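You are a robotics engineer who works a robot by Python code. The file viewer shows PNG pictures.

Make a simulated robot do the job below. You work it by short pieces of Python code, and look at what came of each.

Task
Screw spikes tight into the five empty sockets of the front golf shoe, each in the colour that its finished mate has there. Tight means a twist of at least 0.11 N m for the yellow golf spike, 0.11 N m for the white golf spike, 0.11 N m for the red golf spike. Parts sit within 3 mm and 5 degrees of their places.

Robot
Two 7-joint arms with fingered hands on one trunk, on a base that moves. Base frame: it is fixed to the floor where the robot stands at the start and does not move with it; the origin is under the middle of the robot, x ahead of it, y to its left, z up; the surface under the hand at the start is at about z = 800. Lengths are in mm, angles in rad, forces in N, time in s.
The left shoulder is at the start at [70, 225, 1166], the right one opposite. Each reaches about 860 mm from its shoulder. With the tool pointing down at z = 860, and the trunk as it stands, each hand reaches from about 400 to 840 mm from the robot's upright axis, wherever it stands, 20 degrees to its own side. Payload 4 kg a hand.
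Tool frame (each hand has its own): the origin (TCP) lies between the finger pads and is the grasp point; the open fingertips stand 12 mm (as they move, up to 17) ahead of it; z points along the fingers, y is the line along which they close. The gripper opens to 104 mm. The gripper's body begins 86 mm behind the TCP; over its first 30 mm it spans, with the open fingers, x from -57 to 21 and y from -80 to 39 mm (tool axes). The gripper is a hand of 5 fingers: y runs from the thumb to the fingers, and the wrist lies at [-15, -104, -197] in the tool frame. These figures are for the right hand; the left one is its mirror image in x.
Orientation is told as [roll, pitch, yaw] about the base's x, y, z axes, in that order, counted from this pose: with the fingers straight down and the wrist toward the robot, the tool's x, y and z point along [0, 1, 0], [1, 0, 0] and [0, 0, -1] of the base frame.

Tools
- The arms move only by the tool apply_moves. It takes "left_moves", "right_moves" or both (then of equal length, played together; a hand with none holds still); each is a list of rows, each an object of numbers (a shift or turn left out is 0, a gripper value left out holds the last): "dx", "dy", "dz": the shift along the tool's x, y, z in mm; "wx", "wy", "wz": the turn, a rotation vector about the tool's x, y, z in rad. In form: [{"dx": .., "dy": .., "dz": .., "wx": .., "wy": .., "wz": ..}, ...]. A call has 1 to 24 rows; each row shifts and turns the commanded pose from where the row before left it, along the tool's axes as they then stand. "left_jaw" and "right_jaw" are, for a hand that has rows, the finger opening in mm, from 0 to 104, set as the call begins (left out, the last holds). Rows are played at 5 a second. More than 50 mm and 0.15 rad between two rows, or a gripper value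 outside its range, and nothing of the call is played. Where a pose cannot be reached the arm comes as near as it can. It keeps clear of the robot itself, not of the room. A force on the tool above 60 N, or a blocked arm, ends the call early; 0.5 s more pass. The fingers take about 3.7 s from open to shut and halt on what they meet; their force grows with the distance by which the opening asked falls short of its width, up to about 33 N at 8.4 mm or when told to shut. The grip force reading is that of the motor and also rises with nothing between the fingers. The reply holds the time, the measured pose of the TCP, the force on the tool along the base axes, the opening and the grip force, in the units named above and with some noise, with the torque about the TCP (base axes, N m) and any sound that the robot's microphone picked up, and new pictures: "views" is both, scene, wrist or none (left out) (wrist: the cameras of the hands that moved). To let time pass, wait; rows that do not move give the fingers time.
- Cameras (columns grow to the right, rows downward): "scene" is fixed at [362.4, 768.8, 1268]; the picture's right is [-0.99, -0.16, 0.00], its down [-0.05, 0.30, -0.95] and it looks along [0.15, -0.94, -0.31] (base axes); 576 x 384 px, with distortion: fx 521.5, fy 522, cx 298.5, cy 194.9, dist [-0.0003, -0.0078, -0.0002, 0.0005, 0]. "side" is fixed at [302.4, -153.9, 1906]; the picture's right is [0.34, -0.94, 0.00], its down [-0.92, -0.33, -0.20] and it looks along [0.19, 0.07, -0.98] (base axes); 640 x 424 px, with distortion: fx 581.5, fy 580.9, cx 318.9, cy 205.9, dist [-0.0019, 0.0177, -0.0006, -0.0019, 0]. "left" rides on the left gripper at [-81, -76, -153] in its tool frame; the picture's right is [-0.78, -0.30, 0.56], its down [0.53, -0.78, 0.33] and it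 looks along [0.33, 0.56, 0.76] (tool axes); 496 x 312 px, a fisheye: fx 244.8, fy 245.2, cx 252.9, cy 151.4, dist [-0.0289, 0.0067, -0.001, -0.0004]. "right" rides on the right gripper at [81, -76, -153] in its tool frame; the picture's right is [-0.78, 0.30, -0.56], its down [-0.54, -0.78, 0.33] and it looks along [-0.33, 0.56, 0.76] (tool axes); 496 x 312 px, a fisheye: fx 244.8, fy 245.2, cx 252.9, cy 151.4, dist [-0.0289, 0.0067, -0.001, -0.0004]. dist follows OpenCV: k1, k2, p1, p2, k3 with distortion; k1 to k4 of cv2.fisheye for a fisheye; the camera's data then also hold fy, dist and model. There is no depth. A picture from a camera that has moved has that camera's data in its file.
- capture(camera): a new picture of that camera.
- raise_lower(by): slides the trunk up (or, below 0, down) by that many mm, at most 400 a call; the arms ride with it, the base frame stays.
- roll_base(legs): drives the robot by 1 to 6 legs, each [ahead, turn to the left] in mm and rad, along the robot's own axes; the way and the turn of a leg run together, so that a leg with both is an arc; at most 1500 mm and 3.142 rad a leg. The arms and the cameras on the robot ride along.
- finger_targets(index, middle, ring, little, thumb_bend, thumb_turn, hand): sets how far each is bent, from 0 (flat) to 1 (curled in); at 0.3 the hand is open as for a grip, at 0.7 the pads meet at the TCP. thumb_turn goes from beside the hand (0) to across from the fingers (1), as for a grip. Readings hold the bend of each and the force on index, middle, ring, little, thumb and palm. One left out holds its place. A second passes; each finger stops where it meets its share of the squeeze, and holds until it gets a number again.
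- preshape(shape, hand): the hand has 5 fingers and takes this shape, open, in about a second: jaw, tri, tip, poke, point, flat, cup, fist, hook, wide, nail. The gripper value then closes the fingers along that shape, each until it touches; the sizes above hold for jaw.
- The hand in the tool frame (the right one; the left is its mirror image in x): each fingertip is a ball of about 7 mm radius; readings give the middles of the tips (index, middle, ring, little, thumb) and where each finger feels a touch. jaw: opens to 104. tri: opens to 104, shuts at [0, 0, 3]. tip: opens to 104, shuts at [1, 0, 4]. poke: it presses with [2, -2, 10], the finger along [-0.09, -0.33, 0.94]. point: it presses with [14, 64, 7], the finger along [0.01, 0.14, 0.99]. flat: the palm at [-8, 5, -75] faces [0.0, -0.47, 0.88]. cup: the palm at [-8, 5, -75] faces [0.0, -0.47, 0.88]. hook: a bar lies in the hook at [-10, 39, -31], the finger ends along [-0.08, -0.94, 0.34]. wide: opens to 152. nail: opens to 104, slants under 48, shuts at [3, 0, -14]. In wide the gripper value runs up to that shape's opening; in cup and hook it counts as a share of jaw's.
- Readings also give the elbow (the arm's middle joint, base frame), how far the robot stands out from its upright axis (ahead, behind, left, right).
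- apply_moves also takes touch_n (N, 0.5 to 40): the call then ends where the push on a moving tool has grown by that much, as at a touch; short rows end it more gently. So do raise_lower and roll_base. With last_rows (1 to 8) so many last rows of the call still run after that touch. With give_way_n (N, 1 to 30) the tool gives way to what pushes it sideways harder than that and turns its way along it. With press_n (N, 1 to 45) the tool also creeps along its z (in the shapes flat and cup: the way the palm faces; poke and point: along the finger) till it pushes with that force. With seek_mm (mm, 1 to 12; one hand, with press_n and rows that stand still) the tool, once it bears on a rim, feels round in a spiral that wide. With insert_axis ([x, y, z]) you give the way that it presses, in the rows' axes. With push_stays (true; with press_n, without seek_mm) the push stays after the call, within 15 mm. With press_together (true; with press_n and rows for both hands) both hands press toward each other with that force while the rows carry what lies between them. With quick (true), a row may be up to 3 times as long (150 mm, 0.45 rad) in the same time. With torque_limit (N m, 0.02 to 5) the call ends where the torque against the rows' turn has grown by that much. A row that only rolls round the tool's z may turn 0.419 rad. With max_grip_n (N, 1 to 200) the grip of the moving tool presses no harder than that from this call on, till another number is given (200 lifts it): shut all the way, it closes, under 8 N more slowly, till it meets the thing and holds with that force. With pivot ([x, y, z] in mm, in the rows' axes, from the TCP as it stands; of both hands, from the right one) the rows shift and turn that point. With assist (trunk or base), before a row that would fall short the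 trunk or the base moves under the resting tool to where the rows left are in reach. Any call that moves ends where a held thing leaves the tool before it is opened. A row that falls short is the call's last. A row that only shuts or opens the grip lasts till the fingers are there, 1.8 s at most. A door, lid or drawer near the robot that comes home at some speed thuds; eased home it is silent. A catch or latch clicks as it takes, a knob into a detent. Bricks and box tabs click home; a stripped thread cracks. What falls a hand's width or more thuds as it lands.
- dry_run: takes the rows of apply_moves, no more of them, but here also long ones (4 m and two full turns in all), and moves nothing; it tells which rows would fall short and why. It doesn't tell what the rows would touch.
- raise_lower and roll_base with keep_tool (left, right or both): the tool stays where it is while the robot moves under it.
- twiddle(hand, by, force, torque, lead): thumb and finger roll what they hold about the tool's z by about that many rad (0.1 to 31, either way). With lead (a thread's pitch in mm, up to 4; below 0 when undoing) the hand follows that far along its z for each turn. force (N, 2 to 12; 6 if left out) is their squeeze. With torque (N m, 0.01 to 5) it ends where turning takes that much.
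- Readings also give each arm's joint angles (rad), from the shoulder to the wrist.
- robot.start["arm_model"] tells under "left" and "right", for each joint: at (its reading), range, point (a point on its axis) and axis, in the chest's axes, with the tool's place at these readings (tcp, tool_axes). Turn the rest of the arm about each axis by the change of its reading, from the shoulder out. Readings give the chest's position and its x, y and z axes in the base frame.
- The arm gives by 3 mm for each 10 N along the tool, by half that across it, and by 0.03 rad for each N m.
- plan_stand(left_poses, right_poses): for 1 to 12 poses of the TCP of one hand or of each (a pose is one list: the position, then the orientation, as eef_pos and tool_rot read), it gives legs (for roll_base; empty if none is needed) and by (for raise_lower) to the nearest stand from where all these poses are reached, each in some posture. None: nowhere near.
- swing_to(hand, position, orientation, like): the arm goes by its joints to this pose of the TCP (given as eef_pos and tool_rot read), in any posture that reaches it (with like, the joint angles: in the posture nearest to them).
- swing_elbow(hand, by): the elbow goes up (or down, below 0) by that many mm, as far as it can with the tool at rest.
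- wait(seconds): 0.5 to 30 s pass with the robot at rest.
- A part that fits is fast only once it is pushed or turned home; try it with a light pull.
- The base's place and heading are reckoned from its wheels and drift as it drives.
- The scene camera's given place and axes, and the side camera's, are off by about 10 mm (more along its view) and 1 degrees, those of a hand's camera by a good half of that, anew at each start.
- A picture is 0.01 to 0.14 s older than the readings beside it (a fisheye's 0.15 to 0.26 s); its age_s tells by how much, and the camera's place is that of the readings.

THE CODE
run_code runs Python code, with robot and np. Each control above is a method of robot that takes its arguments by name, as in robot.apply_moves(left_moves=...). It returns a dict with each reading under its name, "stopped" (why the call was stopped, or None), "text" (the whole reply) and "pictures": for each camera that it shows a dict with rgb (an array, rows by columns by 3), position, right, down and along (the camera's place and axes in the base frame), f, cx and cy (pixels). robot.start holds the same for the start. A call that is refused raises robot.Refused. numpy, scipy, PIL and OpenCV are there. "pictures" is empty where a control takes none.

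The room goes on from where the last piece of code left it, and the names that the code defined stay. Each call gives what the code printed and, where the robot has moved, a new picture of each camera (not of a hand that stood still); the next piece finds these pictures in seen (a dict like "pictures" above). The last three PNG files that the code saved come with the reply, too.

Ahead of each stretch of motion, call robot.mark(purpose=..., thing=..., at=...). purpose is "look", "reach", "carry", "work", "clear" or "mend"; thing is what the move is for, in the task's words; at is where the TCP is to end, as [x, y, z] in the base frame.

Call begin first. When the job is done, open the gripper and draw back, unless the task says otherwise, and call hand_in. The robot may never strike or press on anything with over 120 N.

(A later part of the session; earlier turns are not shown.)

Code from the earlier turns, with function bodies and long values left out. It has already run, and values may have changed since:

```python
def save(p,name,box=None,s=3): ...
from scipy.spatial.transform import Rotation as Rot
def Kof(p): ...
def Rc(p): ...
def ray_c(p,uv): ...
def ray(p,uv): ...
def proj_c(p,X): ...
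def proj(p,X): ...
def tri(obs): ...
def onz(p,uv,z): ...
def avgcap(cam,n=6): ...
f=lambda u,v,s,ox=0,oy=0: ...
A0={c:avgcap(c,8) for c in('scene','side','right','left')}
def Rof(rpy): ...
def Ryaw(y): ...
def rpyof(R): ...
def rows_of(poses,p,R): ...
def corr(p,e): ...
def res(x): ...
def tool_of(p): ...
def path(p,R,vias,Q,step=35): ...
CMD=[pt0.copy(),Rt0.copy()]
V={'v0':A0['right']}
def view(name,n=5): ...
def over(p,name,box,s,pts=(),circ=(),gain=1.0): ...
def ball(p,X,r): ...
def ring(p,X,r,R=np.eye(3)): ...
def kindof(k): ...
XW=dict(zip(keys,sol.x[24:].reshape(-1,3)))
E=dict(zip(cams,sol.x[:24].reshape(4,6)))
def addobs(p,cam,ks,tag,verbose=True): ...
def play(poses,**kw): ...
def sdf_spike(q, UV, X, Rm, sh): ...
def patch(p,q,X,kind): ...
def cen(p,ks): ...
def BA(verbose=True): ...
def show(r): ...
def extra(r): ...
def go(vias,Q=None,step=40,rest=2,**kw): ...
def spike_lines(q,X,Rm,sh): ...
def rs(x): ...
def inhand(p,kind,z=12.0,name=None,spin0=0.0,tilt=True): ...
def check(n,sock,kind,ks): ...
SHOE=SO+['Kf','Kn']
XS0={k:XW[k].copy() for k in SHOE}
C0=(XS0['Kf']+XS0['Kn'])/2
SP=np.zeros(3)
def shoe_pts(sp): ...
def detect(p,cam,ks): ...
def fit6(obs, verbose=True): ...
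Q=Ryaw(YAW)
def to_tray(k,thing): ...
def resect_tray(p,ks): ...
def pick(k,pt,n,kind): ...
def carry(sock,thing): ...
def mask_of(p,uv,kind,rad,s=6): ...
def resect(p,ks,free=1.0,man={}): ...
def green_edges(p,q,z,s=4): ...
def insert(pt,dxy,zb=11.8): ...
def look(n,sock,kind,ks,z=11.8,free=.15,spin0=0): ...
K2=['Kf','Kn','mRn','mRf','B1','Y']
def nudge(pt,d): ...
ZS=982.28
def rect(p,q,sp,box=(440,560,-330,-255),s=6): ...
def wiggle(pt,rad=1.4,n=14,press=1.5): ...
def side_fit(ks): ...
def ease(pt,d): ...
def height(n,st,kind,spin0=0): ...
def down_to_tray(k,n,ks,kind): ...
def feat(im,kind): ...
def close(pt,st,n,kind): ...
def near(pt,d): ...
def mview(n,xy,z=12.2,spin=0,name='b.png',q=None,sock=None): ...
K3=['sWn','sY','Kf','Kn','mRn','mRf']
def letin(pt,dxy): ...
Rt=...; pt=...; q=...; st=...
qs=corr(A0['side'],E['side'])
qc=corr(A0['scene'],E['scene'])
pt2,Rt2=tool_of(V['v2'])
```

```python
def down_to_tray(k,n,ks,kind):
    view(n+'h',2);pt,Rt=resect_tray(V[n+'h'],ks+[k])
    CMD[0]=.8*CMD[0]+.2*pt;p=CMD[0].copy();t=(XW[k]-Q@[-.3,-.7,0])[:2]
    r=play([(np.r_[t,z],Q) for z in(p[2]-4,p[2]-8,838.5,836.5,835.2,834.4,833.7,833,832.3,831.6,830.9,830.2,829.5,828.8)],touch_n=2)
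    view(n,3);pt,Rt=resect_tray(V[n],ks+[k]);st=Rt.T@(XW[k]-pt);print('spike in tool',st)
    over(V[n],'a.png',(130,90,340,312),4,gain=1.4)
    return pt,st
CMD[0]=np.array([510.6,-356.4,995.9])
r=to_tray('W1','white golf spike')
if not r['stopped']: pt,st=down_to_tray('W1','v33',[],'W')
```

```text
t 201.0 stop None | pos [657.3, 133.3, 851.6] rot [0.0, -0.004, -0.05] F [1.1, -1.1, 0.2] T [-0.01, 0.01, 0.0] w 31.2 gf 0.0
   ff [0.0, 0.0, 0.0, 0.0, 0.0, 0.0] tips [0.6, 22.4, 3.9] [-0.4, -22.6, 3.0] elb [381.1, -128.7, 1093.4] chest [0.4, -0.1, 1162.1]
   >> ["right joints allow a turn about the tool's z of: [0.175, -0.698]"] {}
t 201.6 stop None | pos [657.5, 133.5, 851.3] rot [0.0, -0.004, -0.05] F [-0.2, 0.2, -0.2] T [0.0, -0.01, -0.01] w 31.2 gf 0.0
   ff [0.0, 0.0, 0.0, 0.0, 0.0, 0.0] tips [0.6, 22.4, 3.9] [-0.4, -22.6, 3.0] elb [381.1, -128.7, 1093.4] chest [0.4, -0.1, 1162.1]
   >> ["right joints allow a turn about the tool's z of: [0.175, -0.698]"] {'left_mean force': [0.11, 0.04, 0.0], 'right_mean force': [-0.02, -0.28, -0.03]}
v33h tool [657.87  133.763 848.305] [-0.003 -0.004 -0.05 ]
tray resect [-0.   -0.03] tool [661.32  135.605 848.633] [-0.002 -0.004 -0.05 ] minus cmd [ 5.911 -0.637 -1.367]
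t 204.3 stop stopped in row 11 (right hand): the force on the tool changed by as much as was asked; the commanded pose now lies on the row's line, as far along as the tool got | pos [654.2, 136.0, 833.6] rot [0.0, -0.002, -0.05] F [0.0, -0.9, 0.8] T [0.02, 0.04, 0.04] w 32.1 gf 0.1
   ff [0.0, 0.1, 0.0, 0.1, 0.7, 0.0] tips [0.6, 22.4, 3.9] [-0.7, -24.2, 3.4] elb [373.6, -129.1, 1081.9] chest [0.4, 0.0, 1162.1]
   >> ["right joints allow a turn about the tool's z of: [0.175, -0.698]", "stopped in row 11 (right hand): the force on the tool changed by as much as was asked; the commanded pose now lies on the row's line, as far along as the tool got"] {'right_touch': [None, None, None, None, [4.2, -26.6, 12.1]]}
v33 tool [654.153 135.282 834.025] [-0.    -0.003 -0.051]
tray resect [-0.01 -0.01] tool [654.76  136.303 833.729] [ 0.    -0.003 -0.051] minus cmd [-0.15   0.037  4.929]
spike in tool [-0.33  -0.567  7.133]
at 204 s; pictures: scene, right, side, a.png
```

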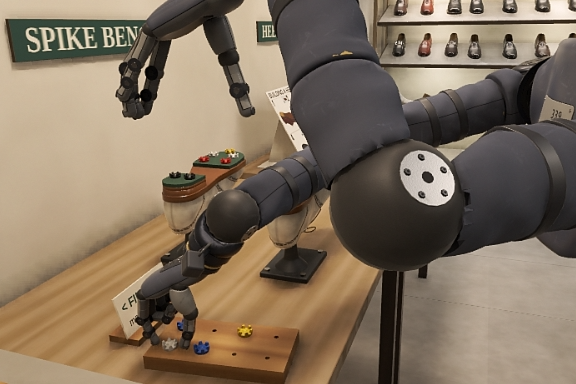

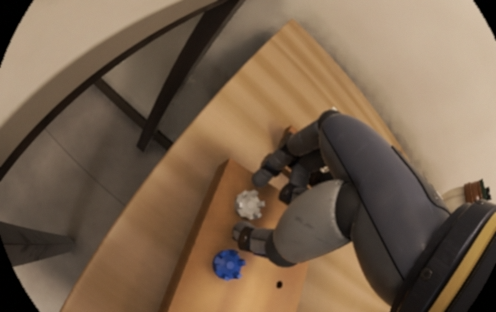

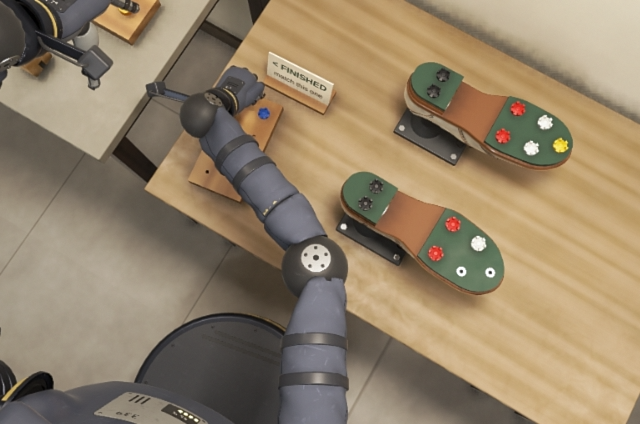

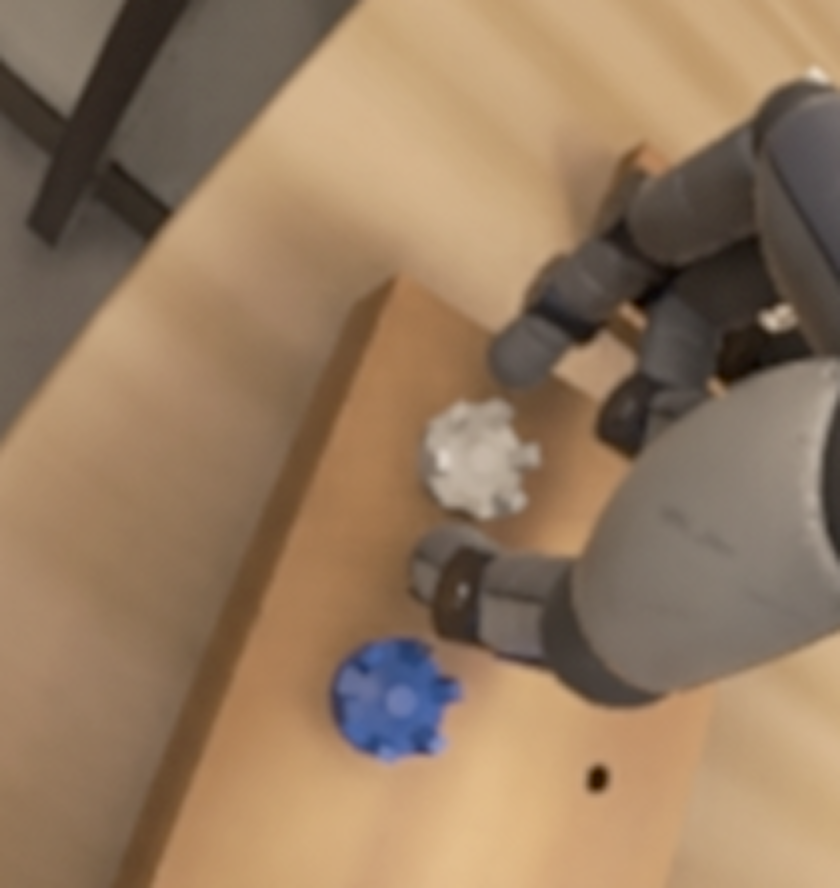

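```python
side_fit(['Kf','Kn','sWn','sY'])
def close(pt,st,n,kind,up=0):
    CMD[0]=pt.copy();t=pt+Q@[st[0]+.3,st[1]+.7,-up]
    r=play([(t,Q)]*7,right_jaw=0,max_grip_n=5)
    view(n,3);inhand(V[n],kind,z=pt[2]+up-XW['hole'][2],tilt=False,name='a.png')
    tc=r.get('right_touch');return tc is not None and tc[0] is not None and tc[4] is not None and min(r['right_finger forces'][0],r['right_finger forces'][4])>2 and tc[0][2]+tc[4][2]<11 and r['right_gripper_width']<22
ok=close(pt,st,'v34','W',up=.4);print(ok)
if ok:
    r=carry('sWn','white golf spike')
    view('v35',4);q,pt,Rt=resect(V['v35'],K2,.15);st=Rt.T@(XW['sWn']-pt);print(st)
    mview('v35',(-.3,-.7),q=q,sock='sWn')
    over(V['v35'],'c.png',(0,0,400,312),3,gain=1.3)
```

```text
side fit [ 1.744  2.998 -0.034] [ 0.3 -0.2  0.1  0.3 -0.   0.2 -0.1 -0.2]
t 206.5 stop None | pos [654.4, 135.6, 834.4] rot [0.0, -0.002, -0.05] F [-0.2, -0.1, 0.4] T [0.04, -0.01, 0.01] w 18.0 gf 3.5
   ff [2.8, 0.0, 0.1, 0.0, 3.2, 0.0] tips [0.4, 17.3, 3.9] [0.5, -16.7, 2.7] elb [376.2, -127.6, 1084.9] chest [0.4, 0.0, 1162.1]
   >> ["right joints allow a turn about the tool's z of: [0.175, -0.698]"] {'left_mean force': [0.1, -0.01, 0.04], 'right_mean force': [-0.35, -0.1, 0.27], 'right_touch': [[-0.7, 12.2, 3.8], None, None, None, [-1.1, -11.8, 3.7]]}
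v34 tool [655.148 135.637 834.495] [-0.001 -0.003 -0.05 ]
inhand [-1.864  0.595 -0.04   0.     0.   ] cost 33.1 stem tip in tool [-1.864  0.595 17.315]
True
t 211.5 stop None | pos [460.7, -346.5, 1006.0] rot [0.001, -0.002, -0.05] F [0.3, 0.5, 0.2] T [-0.04, 0.0, -0.03] w 17.7 gf 3.2
   ff [3.1, 0.1, 0.0, 0.1, 3.1, 0.1] tips [0.4, 17.3, 3.9] [0.5, -16.7, 2.7] elb [115.4, -552.0, 1162.8] chest [0.3, 0.1, 1162.4]
   >> ["right joints allow a turn about the tool's z of: [5.585, -0.349]"] {'left_mean force': [-0.26, 0.32, 0.28], 'right_mean force': [0.56, -0.2, -0.22], 'right_touch': [[-1.1, 12.2, 3.9], None, None, None, [-1.1, -11.7, 4.9]]}
t 212.5 stop None | pos [459.5, -344.8, 1007.0] rot [0.0, -0.004, -0.05] F [0.0, -0.6, -0.7] T [-0.01, 0.03, -0.01] w 17.7 gf 2.9
   ff [3.0, 0.0, 0.1, 0.1, 3.0, 0.0] tips [0.4, 17.3, 3.9] [0.5, -16.7, 2.7] elb [115.4, -552.0, 1162.8] chest [0.1, 0.0, 1162.4]
   >> ["right joints allow a turn about the tool's z of: [5.585, -0.349]"] {'left_mean force': [0.03, 0.16, 0.1], 'right_mean force': [0.03, -0.13, 0.05], 'right_touch': [[-1.5, 11.1, 3.2], None, None, None, [-1.2, -11.0, 4.6]]}
v35 tool [ 460.165 -345.19  1006.912] [-0.002 -0.005 -0.049]
Y not seen
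resect: res [-0.03  0.09  0.   -0.07 -0.12  0.11  0.13 -0.05 -0.07 -0.1 ] tool [ 458.431 -344.02  1006.643] [-0.001 -0.005 -0.049] minus cmd [-1.503 -0.19  -0.357] shoe [ 1.753  2.991 -0.034]
[-0.008  0.179 24.355]
at 212 s; pictures: scene, right, side, a.png, b.png, c.png
```

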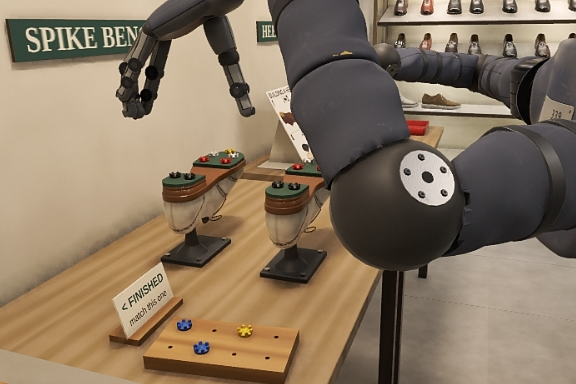

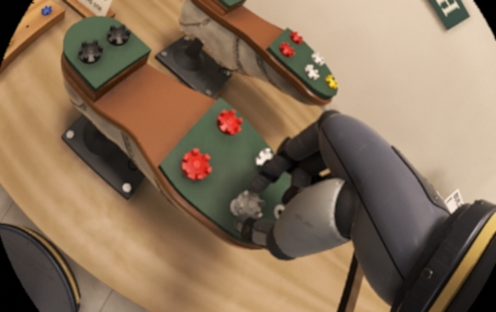

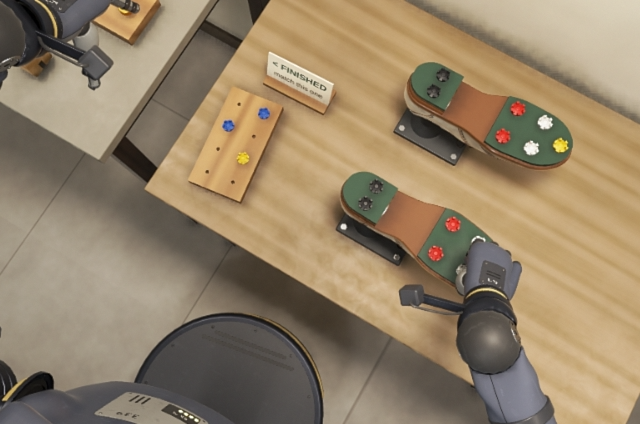

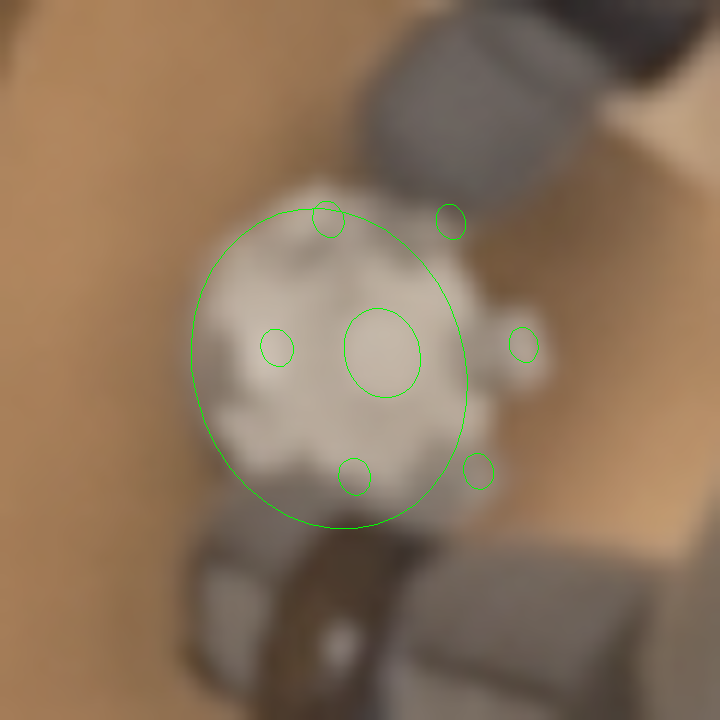

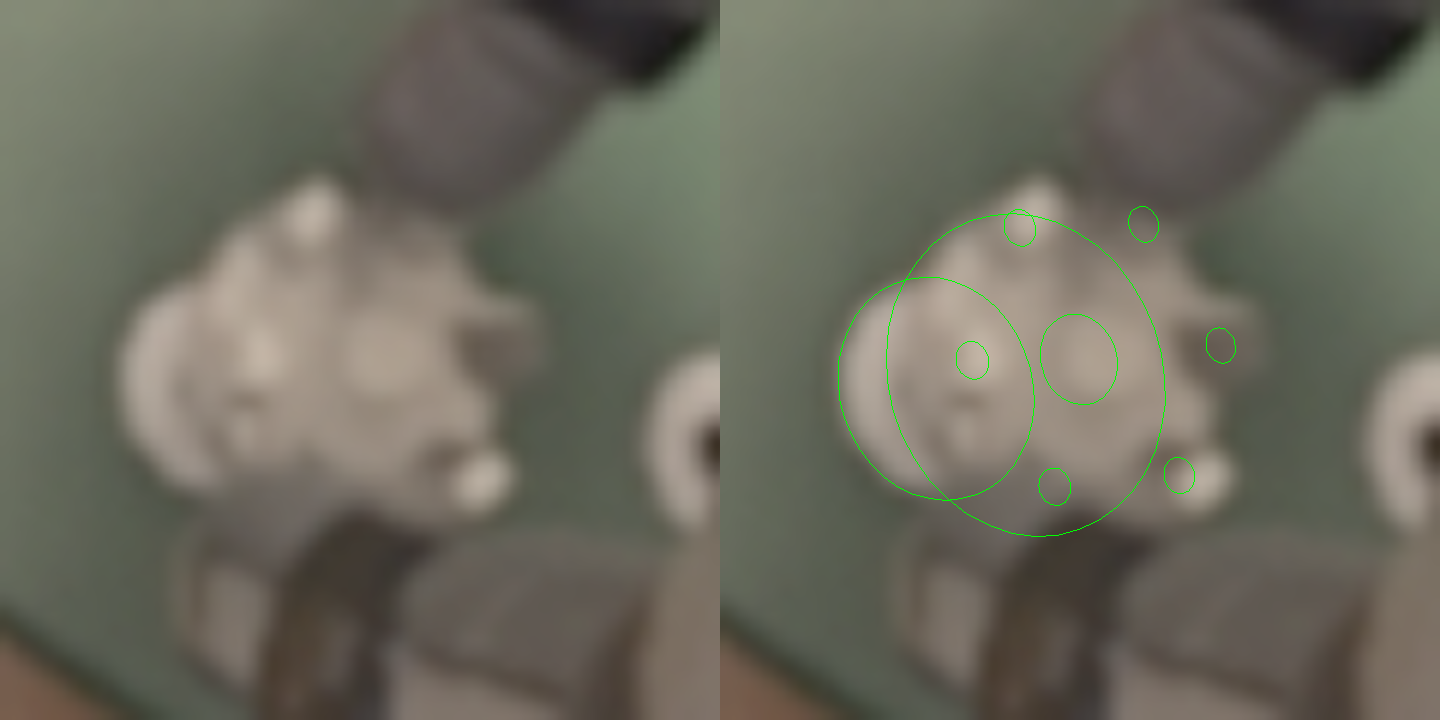

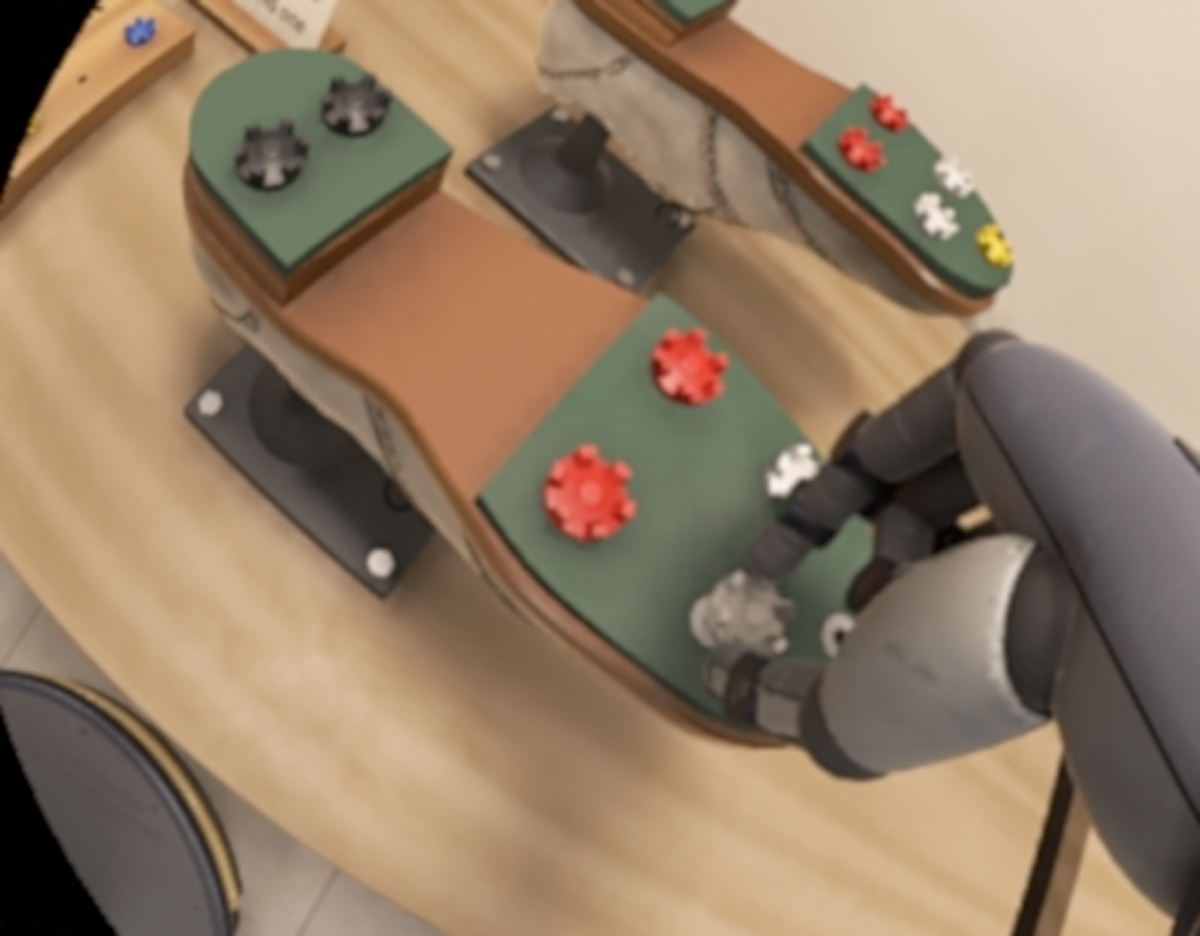

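```python
# use the two red spikes as near landmarks on the shoe
def landmark(name,p,q,sock,h):
    XW[name]=XW[sock]+[0,0,h];uv=detect(corr(q,-E['right']),'right',[name])[name];X=onz(q,uv,ZS+h)
    XS0[name]=C0+Rot.from_euler('z',-SP[2]).as_matrix()@(X-[SP[0],SP[1],0]-C0);XW[name]=X;print(name,X-XW[sock])
    if name not in SHOE:SHOE.append(name)
landmark('Rf',V['v35'],q,'sRf',4.8);landmark('Rn',V['v35'],q,'sRn',6.8)
K4=['Rf','Rn','Kf','Kn','mRn','mRf','B1']
r=near(pt,(.9,-1.3,4.4))
view('v36',4);q,pt,Rt=resect(V['v36'],K4,.15);st=Rt.T@(XW['sWn']-pt);print(st)
mview('v36',(-1.15,.35),q=q,sock='sY')
```

```text
Rf [ 0.263 -0.211  4.8  ]
Rn [-0.152 -0.072  6.813]
t 213.5 stop None | pos [458.7, -343.9, 1001.9] rot [0.0, -0.004, -0.05] F [-0.2, -0.1, -0.5] T [-0.01, 0.0, -0.04] w 17.7 gf 2.9
   ff [2.9, 0.0, 0.0, 0.0, 3.1, 0.0] tips [0.4, 17.3, 3.9] [0.5, -16.7, 2.7] elb [115.4, -552.0, 1162.8] chest [0.2, 0.0, 1162.4]
   >> ["right joints allow a turn about the tool's z of: [5.585, -0.349]"] {'left_mean force': [0.03, 0.08, 0.32], 'right_mean force': [0.24, 0.14, -0.36], 'right_touch': [[-0.3, 12.2, 4.4], None, None, None, [-1.4, -10.4, 5.0]]}
v36 tool [ 459.538 -343.747  999.413] [ 0.    -0.004 -0.05 ]
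resect: res [-0.02  0.07  0.01 -0.05 -0.07  0.11 -0.01 -0.08  0.06  0.01  0.12 -0.16 -0.01  0.11] tool [ 457.751 -343.289 1001.71 ] [-0.001 -0.005 -0.049] minus cmd [ 0.573 -0.233 -0.534] shoe [ 1.781  2.962 -0.034]
[-0.753  0.962 19.425]
at 214 s; pictures: scene, right, side, b.png
```

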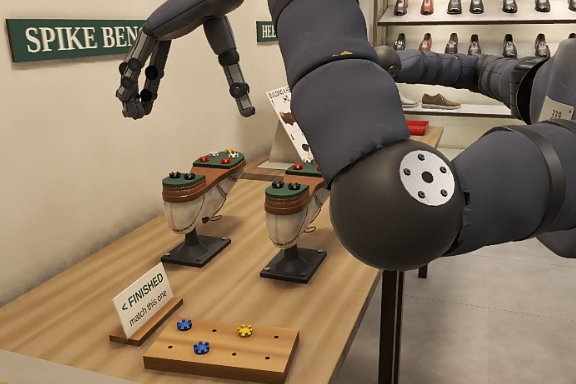

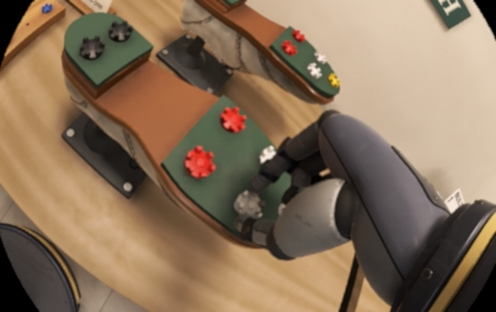

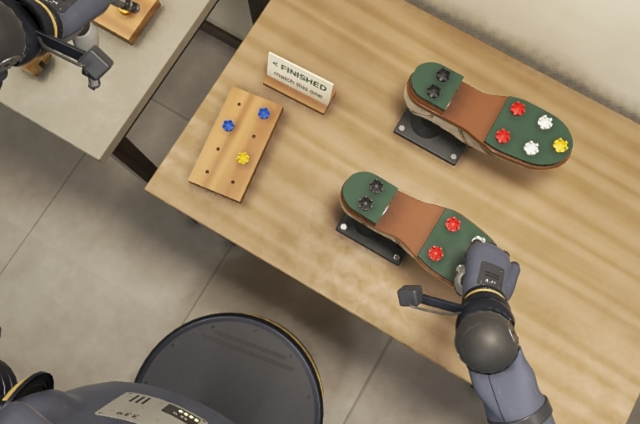

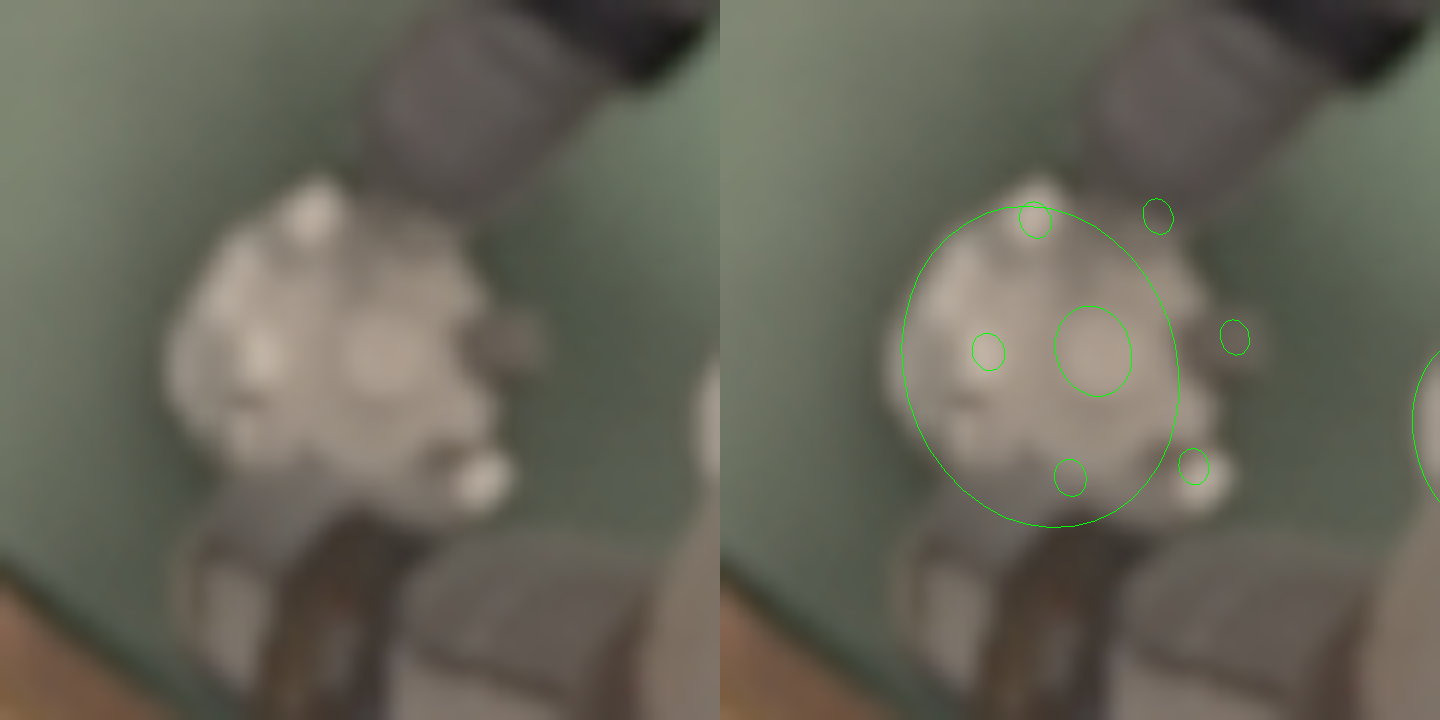

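```python
r=letin(pt,(.4,.8))
view('v37',4);q,pt,Rt=resect(V['v37'],K4,.3);st=Rt.T@(XW['sWn']-pt);print(st)
mview('v37',(-1.15,.35),q=q,sock='sWn')
```

```text
t 215.9 stop stopped in row 9 (right hand): the force on the tool changed by as much as was asked; the commanded pose now lies on the row's line, as far along as the tool got | pos [459.9, -343.7, 998.5] rot [0.0, -0.002, -0.05] F [-1.0, -0.1, 0.3] T [0.03, 0.05, -0.01] w 17.6 gf 3.3
   ff [3.3, 0.0, 0.1, 0.0, 3.3, 0.1] tips [0.4, 17.3, 3.9] [0.5, -16.7, 2.7] elb [116.7, -551.2, 1163.4] chest [-0.0, 0.1, 1162.4]
   >> ["right joints allow a turn about the tool's z of: [5.585, -0.349]", "stopped in row 9 (right hand): the force on the tool changed by as much as was asked; the commanded pose now lies on the row's line, as far along as the tool got"] {'right_touch': [[-1.1, 11.6, 4.0], None, None, None, [-2.0, -10.9, 3.7]]}
v37 tool [ 459.815 -343.283  997.333] [-0.002 -0.004 -0.049]
B1 not seen
resect: res [ 0.03  0.05 -0.   -0.04  0.01 -0.   -0.07 -0.   -0.16  0.08  0.21 -0.1 ] tool [ 458.481 -342.483  998.24 ] [-0.002 -0.004 -0.049] minus cmd [-0.089  0.446  3.73 ] shoe [ 1.838  2.915 -0.034]
[-1.641  0.397 15.954]
at 216 s; pictures: scene, right, side, b.png
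```

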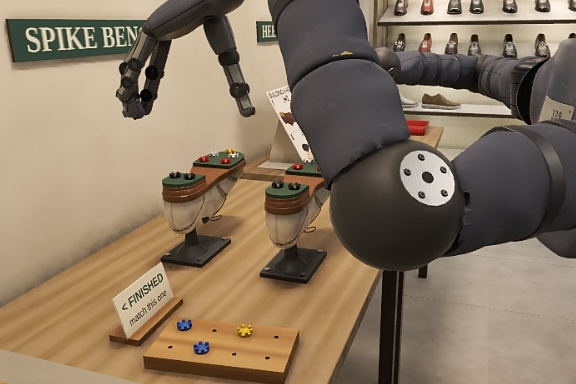

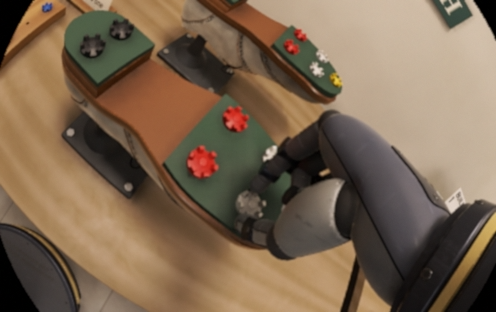

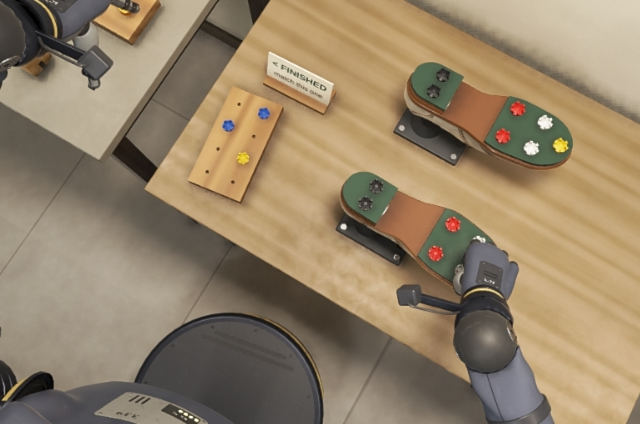

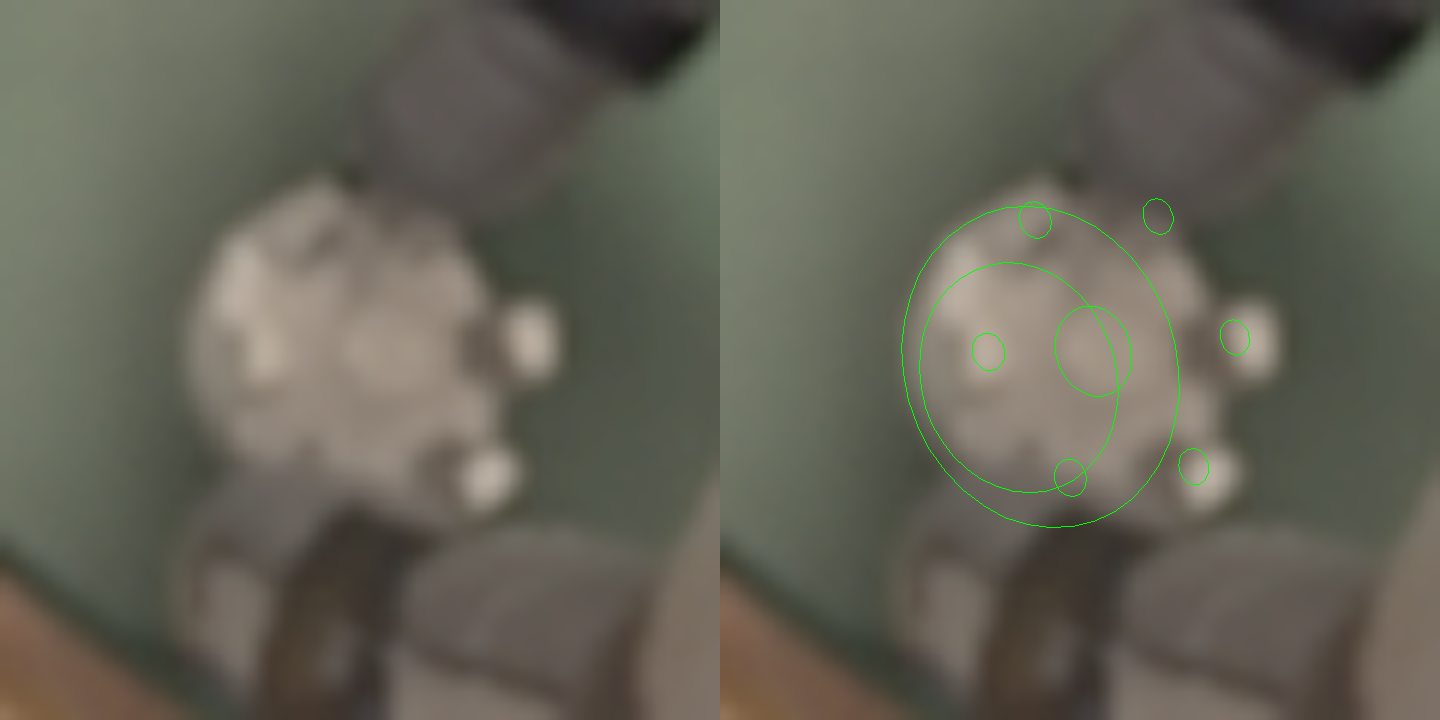

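```python
robot.mark(purpose='work',thing='white golf spike',at=[459.8,-343.8,995.3])
CMD[0]=pt.copy();p=pt.copy()
r=play([(p+Q@[a,b,0],Q) for a,b in((-.5,0),(-1,.5),(-1.3,0),(-1,-.6),(-.4,-.5),(-.3,.3),(-.6,.4),(-.6,.3),(-.6,.3))],press_n=1.5)
view('v38',4);q,pt,Rt=resect(V['v38'],K4[:-1],.5);st=Rt.T@(XW['sWn']-pt);print(st)
mview('v38',(-1.15,.35),q=q,sock='sWn')
```

```text
t 218.2 stop None | pos [460.1, -344.1, 998.4] rot [0.0, -0.002, -0.05] F [0.9, 0.1, 1.0] T [-0.03, -0.02, -0.05] w 18.7 gf 3.0
   ff [3.5, 0.1, 0.1, 0.0, 3.8, 0.0] tips [1.9, 17.7, 3.6] [0.5, -16.7, 2.7] elb [120.2, -552.1, 1163.9] chest [0.1, 0.1, 1162.4]
   >> ["right joints allow a turn about the tool's z of: [5.585, -0.349]"] {'right_touch': [[-0.6, 11.7, 4.3], None, None, None, [-0.3, -11.0, 4.3]]}
v38 tool [ 460.066 -343.693  997.315] [-0.002 -0.004 -0.049]
resect: res [ 0.03  0.02  0.   -0.03  0.    0.07 -0.07 -0.06 -0.12  0.14  0.18 -0.17] tool [ 458.814 -342.93   998.255] [-0.002 -0.004 -0.049] minus cmd [0.063 0.167 0.015] shoe [ 1.997  2.772 -0.034]
[-1.349  0.22  15.968]
at 218 s; pictures: scene, side, b.png
```

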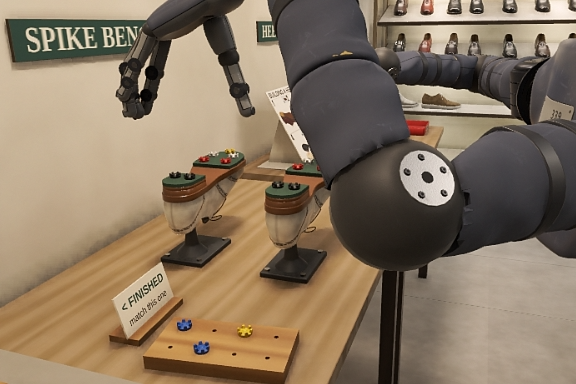

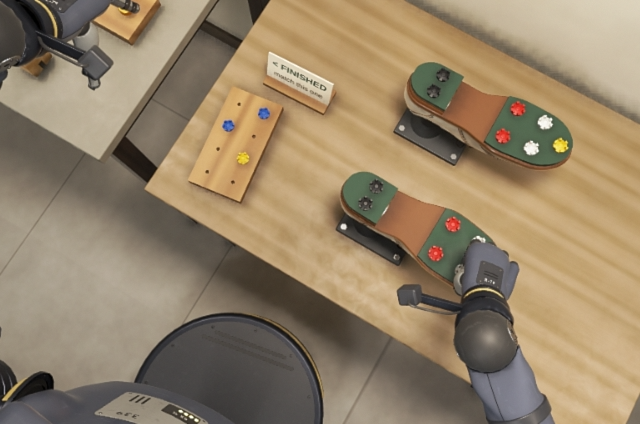

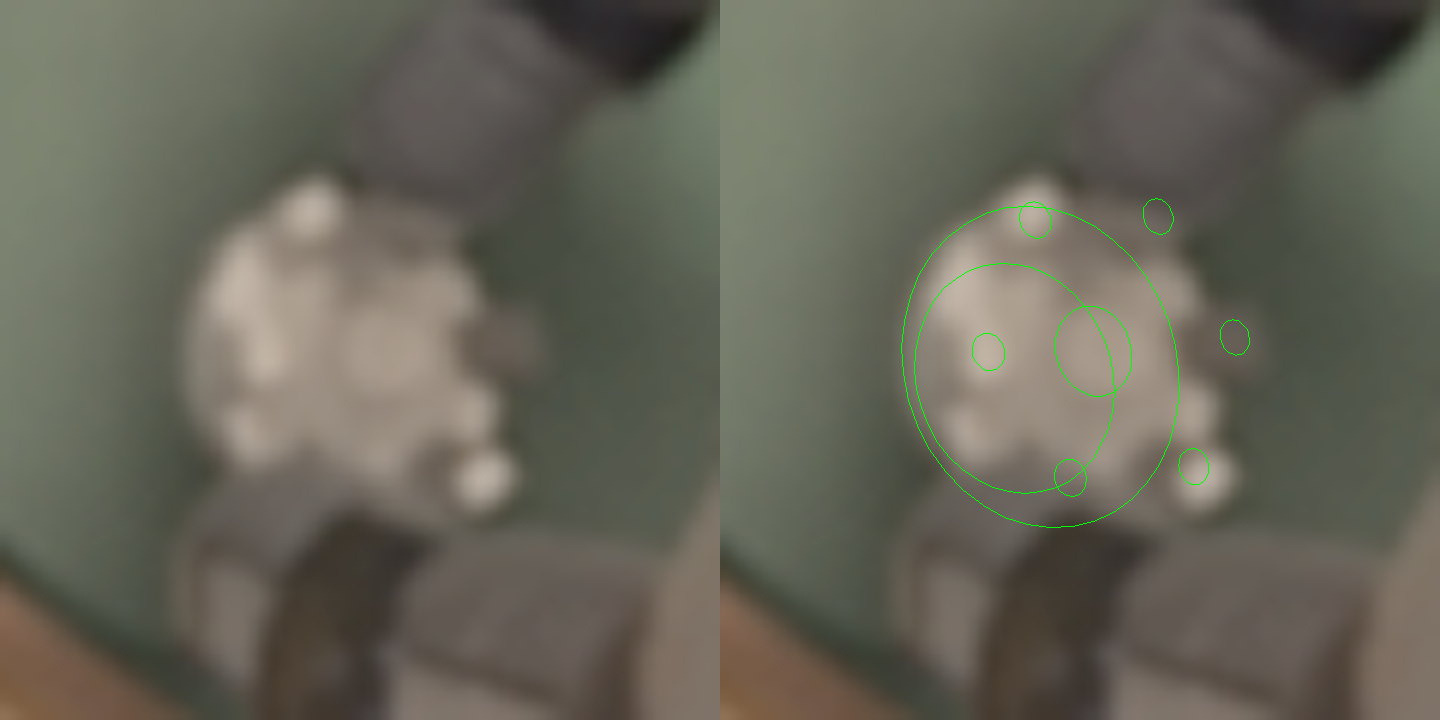

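```python
r=ease(pt,(-1.3,1.6,2.2))
view('v39',3);q,pt,Rt=resect(V['v39'],K4[:-1],.4);st=Rt.T@(XW['sWn']-pt);print(st)
mview('v39',st,z=st[2]-3.3,name='a.png')
```

```text
t 220.4 stop None | pos [461.3, -344.7, 997.0] rot [0.0, -0.004, -0.05] F [-0.7, 0.8, 0.3] T [-0.01, -0.02, 0.02] w 27.0 gf 0.1
   ff [0.0, 0.0, 0.0, 0.1, 0.0, 0.0] tips [0.1, 20.8, 3.1] [-0.5, -21.0, 3.3] elb [118.2, -551.3, 1162.4] chest [0.1, 0.0, 1162.4]
   >> ["right joints allow a turn about the tool's z of: [5.585, -0.349]"] {'left_mean force': [0.05, 0.02, 0.15], 'right_mean force': [-0.17, 0.07, 0.05]}
v39 tool [ 461.614 -344.277  995.866] [-0.    -0.004 -0.048]
resect: res [-0.01  0.02  0.01 -0.03 -0.02  0.08 -0.02 -0.08 -0.15  0.13  0.28 -0.09] tool [ 460.977 -344.332  996.173] [-0.001 -0.004 -0.049] minus cmd [ 0.63  -0.023  0.118] shoe [ 2.001  2.61  -0.034]
[-0.213 -2.055 13.875]
at 220 s; pictures: scene, right, side, a.png
```

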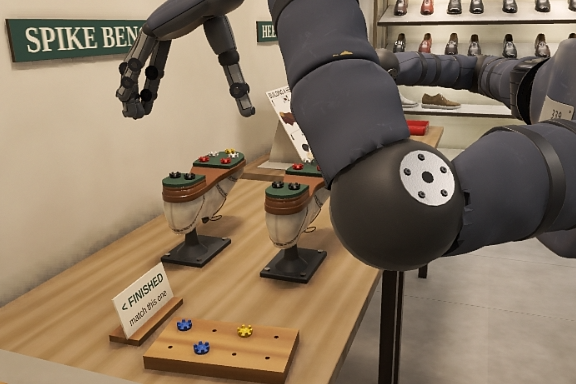

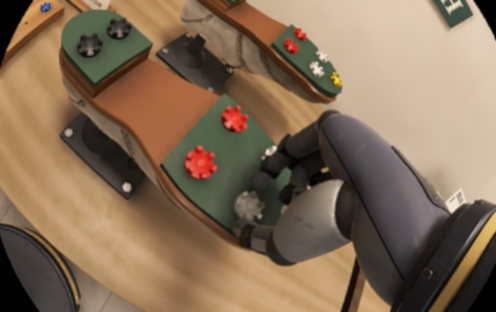

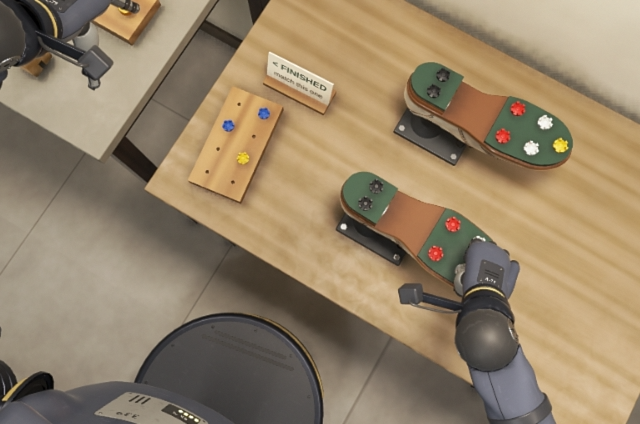

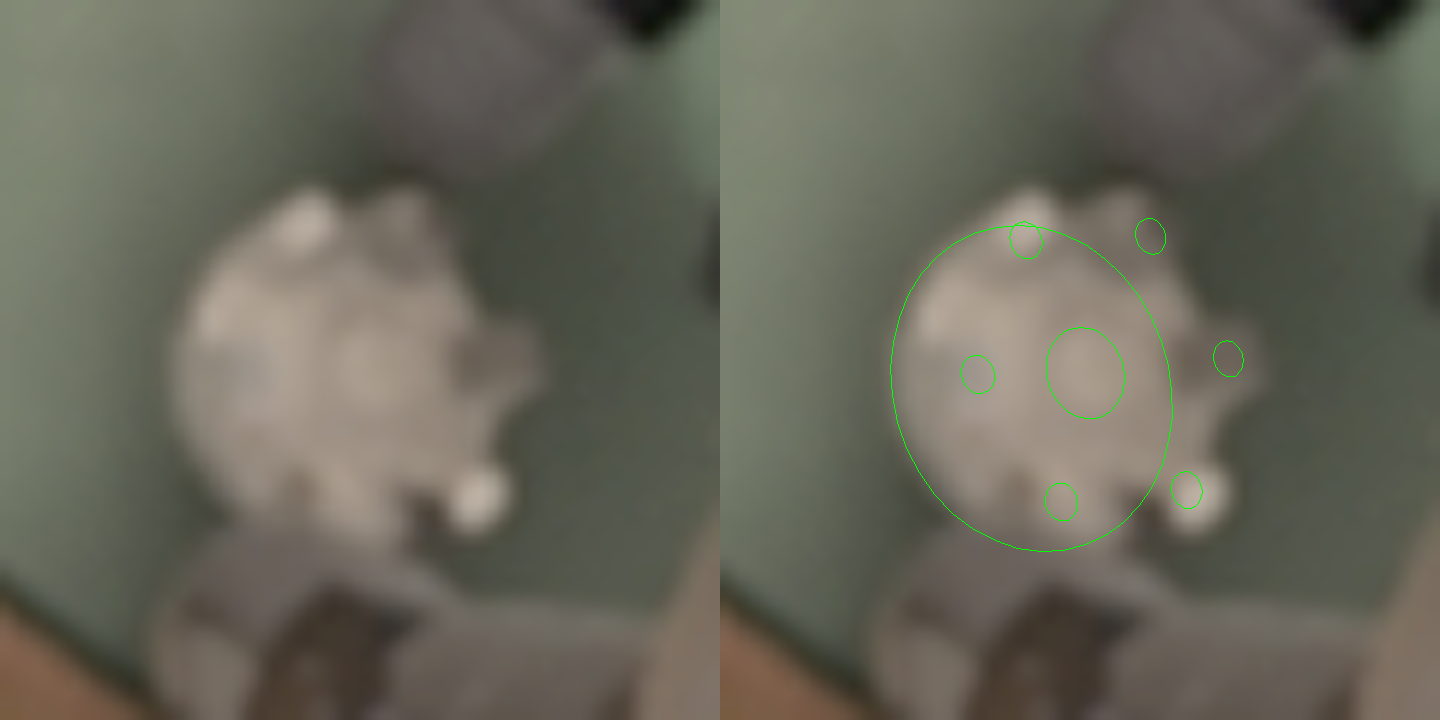

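```python
r=robot.twiddle(hand='right',by=6.3,force=5);show(r)
view('v40',3);q,pt,Rt=resect(V['v40'],K4[:-1],.7);st=Rt.T@(XW['sWn']-pt);print(st)
mview('v40',st,z=st[2]-3.3,name='a.png')
```

```text
t 242.9 stop None | pos [461.3, -344.8, 996.6] rot [0.0, -0.002, -0.05] F [1.0, -0.4, -0.4] T [0.03, -0.01, 0.01] w 27.0 gf 0.1
   ff [0.0, 0.0, 0.0, 0.1, 0.0, 0.1] tips [7.0, 18.7, 3.9] [-7.4, -21.3, 3.0] elb [118.2, -551.3, 1162.4] chest [0.1, 0.0, 1162.4]
   >> ['fingers rolled: 6.266', 'strokes: 10'] {'left_mean force': [0.19, -0.19, 0.06], 'right_mean force': [-0.74, -0.02, 0.11]}
v40 tool [ 461.553 -344.426  995.464] [-0.001 -0.004 -0.048]
resect: res [ 0.05  0.02  0.01 -0.01  0.01  0.04 -0.04  0.03 -0.13  0.06  0.12 -0.26] tool [ 460.66  -344.694  995.596] [-0.001 -0.004 -0.048] minus cmd [ 0.313 -0.385 -0.459] shoe [ 2.868  4.132 -0.046]
[ 2.413 -2.954 13.291]
at 243 s; pictures: scene, side, a.png
```

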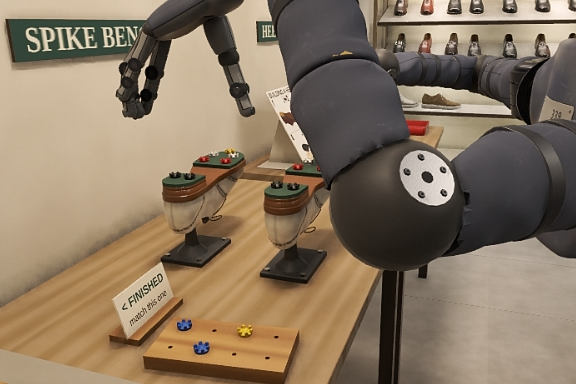

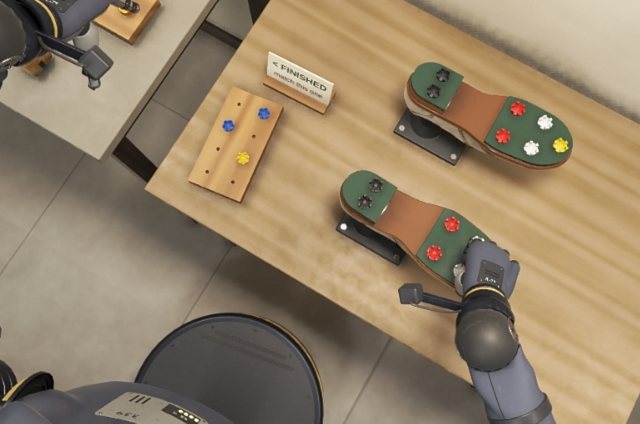

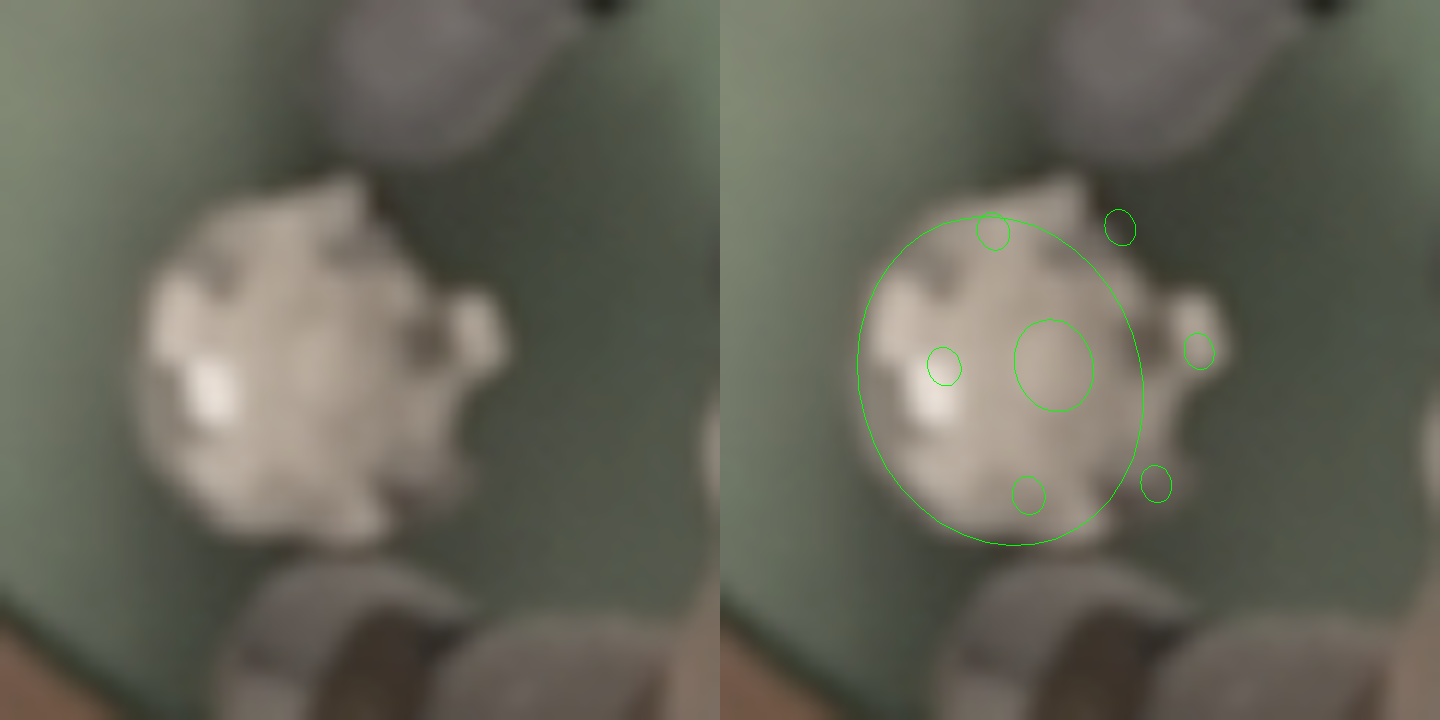

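```python
CMD[0]=np.array([461.0,-344.6,996.2])
r=to_tray('Y','yellow golf spike')
if not r['stopped']: pt,st=down_to_tray('Y','v41',['B2','hole'],'Y')
side_fit(['Kf','Kn','sY']);sd=avgcap('side',4);over(sd,'b.png',(325,155,520,305),6,gain=1.2);
```

```text
t 248.1 stop None | pos [553.2, 87.0, 848.4] rot [0.0, -0.004, -0.05] F [0.0, 0.8, -0.8] T [0.0, -0.04, 0.0] w 28.6 gf 0.1
   ff [0.0, 0.0, 0.0, 0.0, 0.0, 0.0] tips [-0.3, 23.0, 5.3] [0.1, -24.8, 2.8] elb [392.3, -224.1, 1081.9] chest [0.2, 0.2, 1162.2]
   >> ["right joints allow a turn about the tool's z of: [1.047, -1.047]"] {'left_mean force': [0.1, 0.42, -0.07], 'right_mean force': [0.2, -0.2, -0.19]}
v41h tool [553.425  86.872 847.859] [-0.001 -0.004 -0.05 ]
tray resect [-0.1  -0.02  0.03  0.02  0.05 -0.02] tool [553.147  87.931 848.202] [-0.001 -0.004 -0.049] minus cmd [ 0.627  0.658 -1.798]
t 250.6 stop stopped in row 10 (right hand): the force on the tool changed by as much as was asked; the commanded pose now lies on the row's line, as far along as the tool got | pos [554.2, 87.9, 834.6] rot [0.0, -0.002, -0.05] F [0.1, -0.8, -0.5] T [0.0, 0.0, -0.02] w 33.2 gf 0.1
   ff [0.0, 0.0, 0.1, 0.0, 0.2, 0.0] tips [0.1, 23.3, 2.7] [0.1, -24.8, 2.8] elb [386.0, -226.5, 1075.8] chest [0.1, 0.2, 1162.1]
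   >> ["right joints allow a turn about the tool's z of: [1.047, -1.047]", "stopped in row 10 (right hand): the force on the tool changed by as much as was asked; the commanded pose now lies on the row's line, as far along as the tool got"] {}
v41 tool [553.052  86.758 833.865] [-0.    -0.004 -0.048]
tray resect [ 0.08  0.11 -0.12  0.01  0.04 -0.11] tool [552.714  87.902 833.884] [-0.    -0.004 -0.049] minus cmd [0.694 0.604 5.084]
spike in tool [-0.933 -1.395  7.443]
side fit [ 3.277  4.437 -0.048] [ 0.7  0.   0.5  0.8 -0.3 -0.2]
at 251 s; pictures: scene, right, side, a.png, b.png
```

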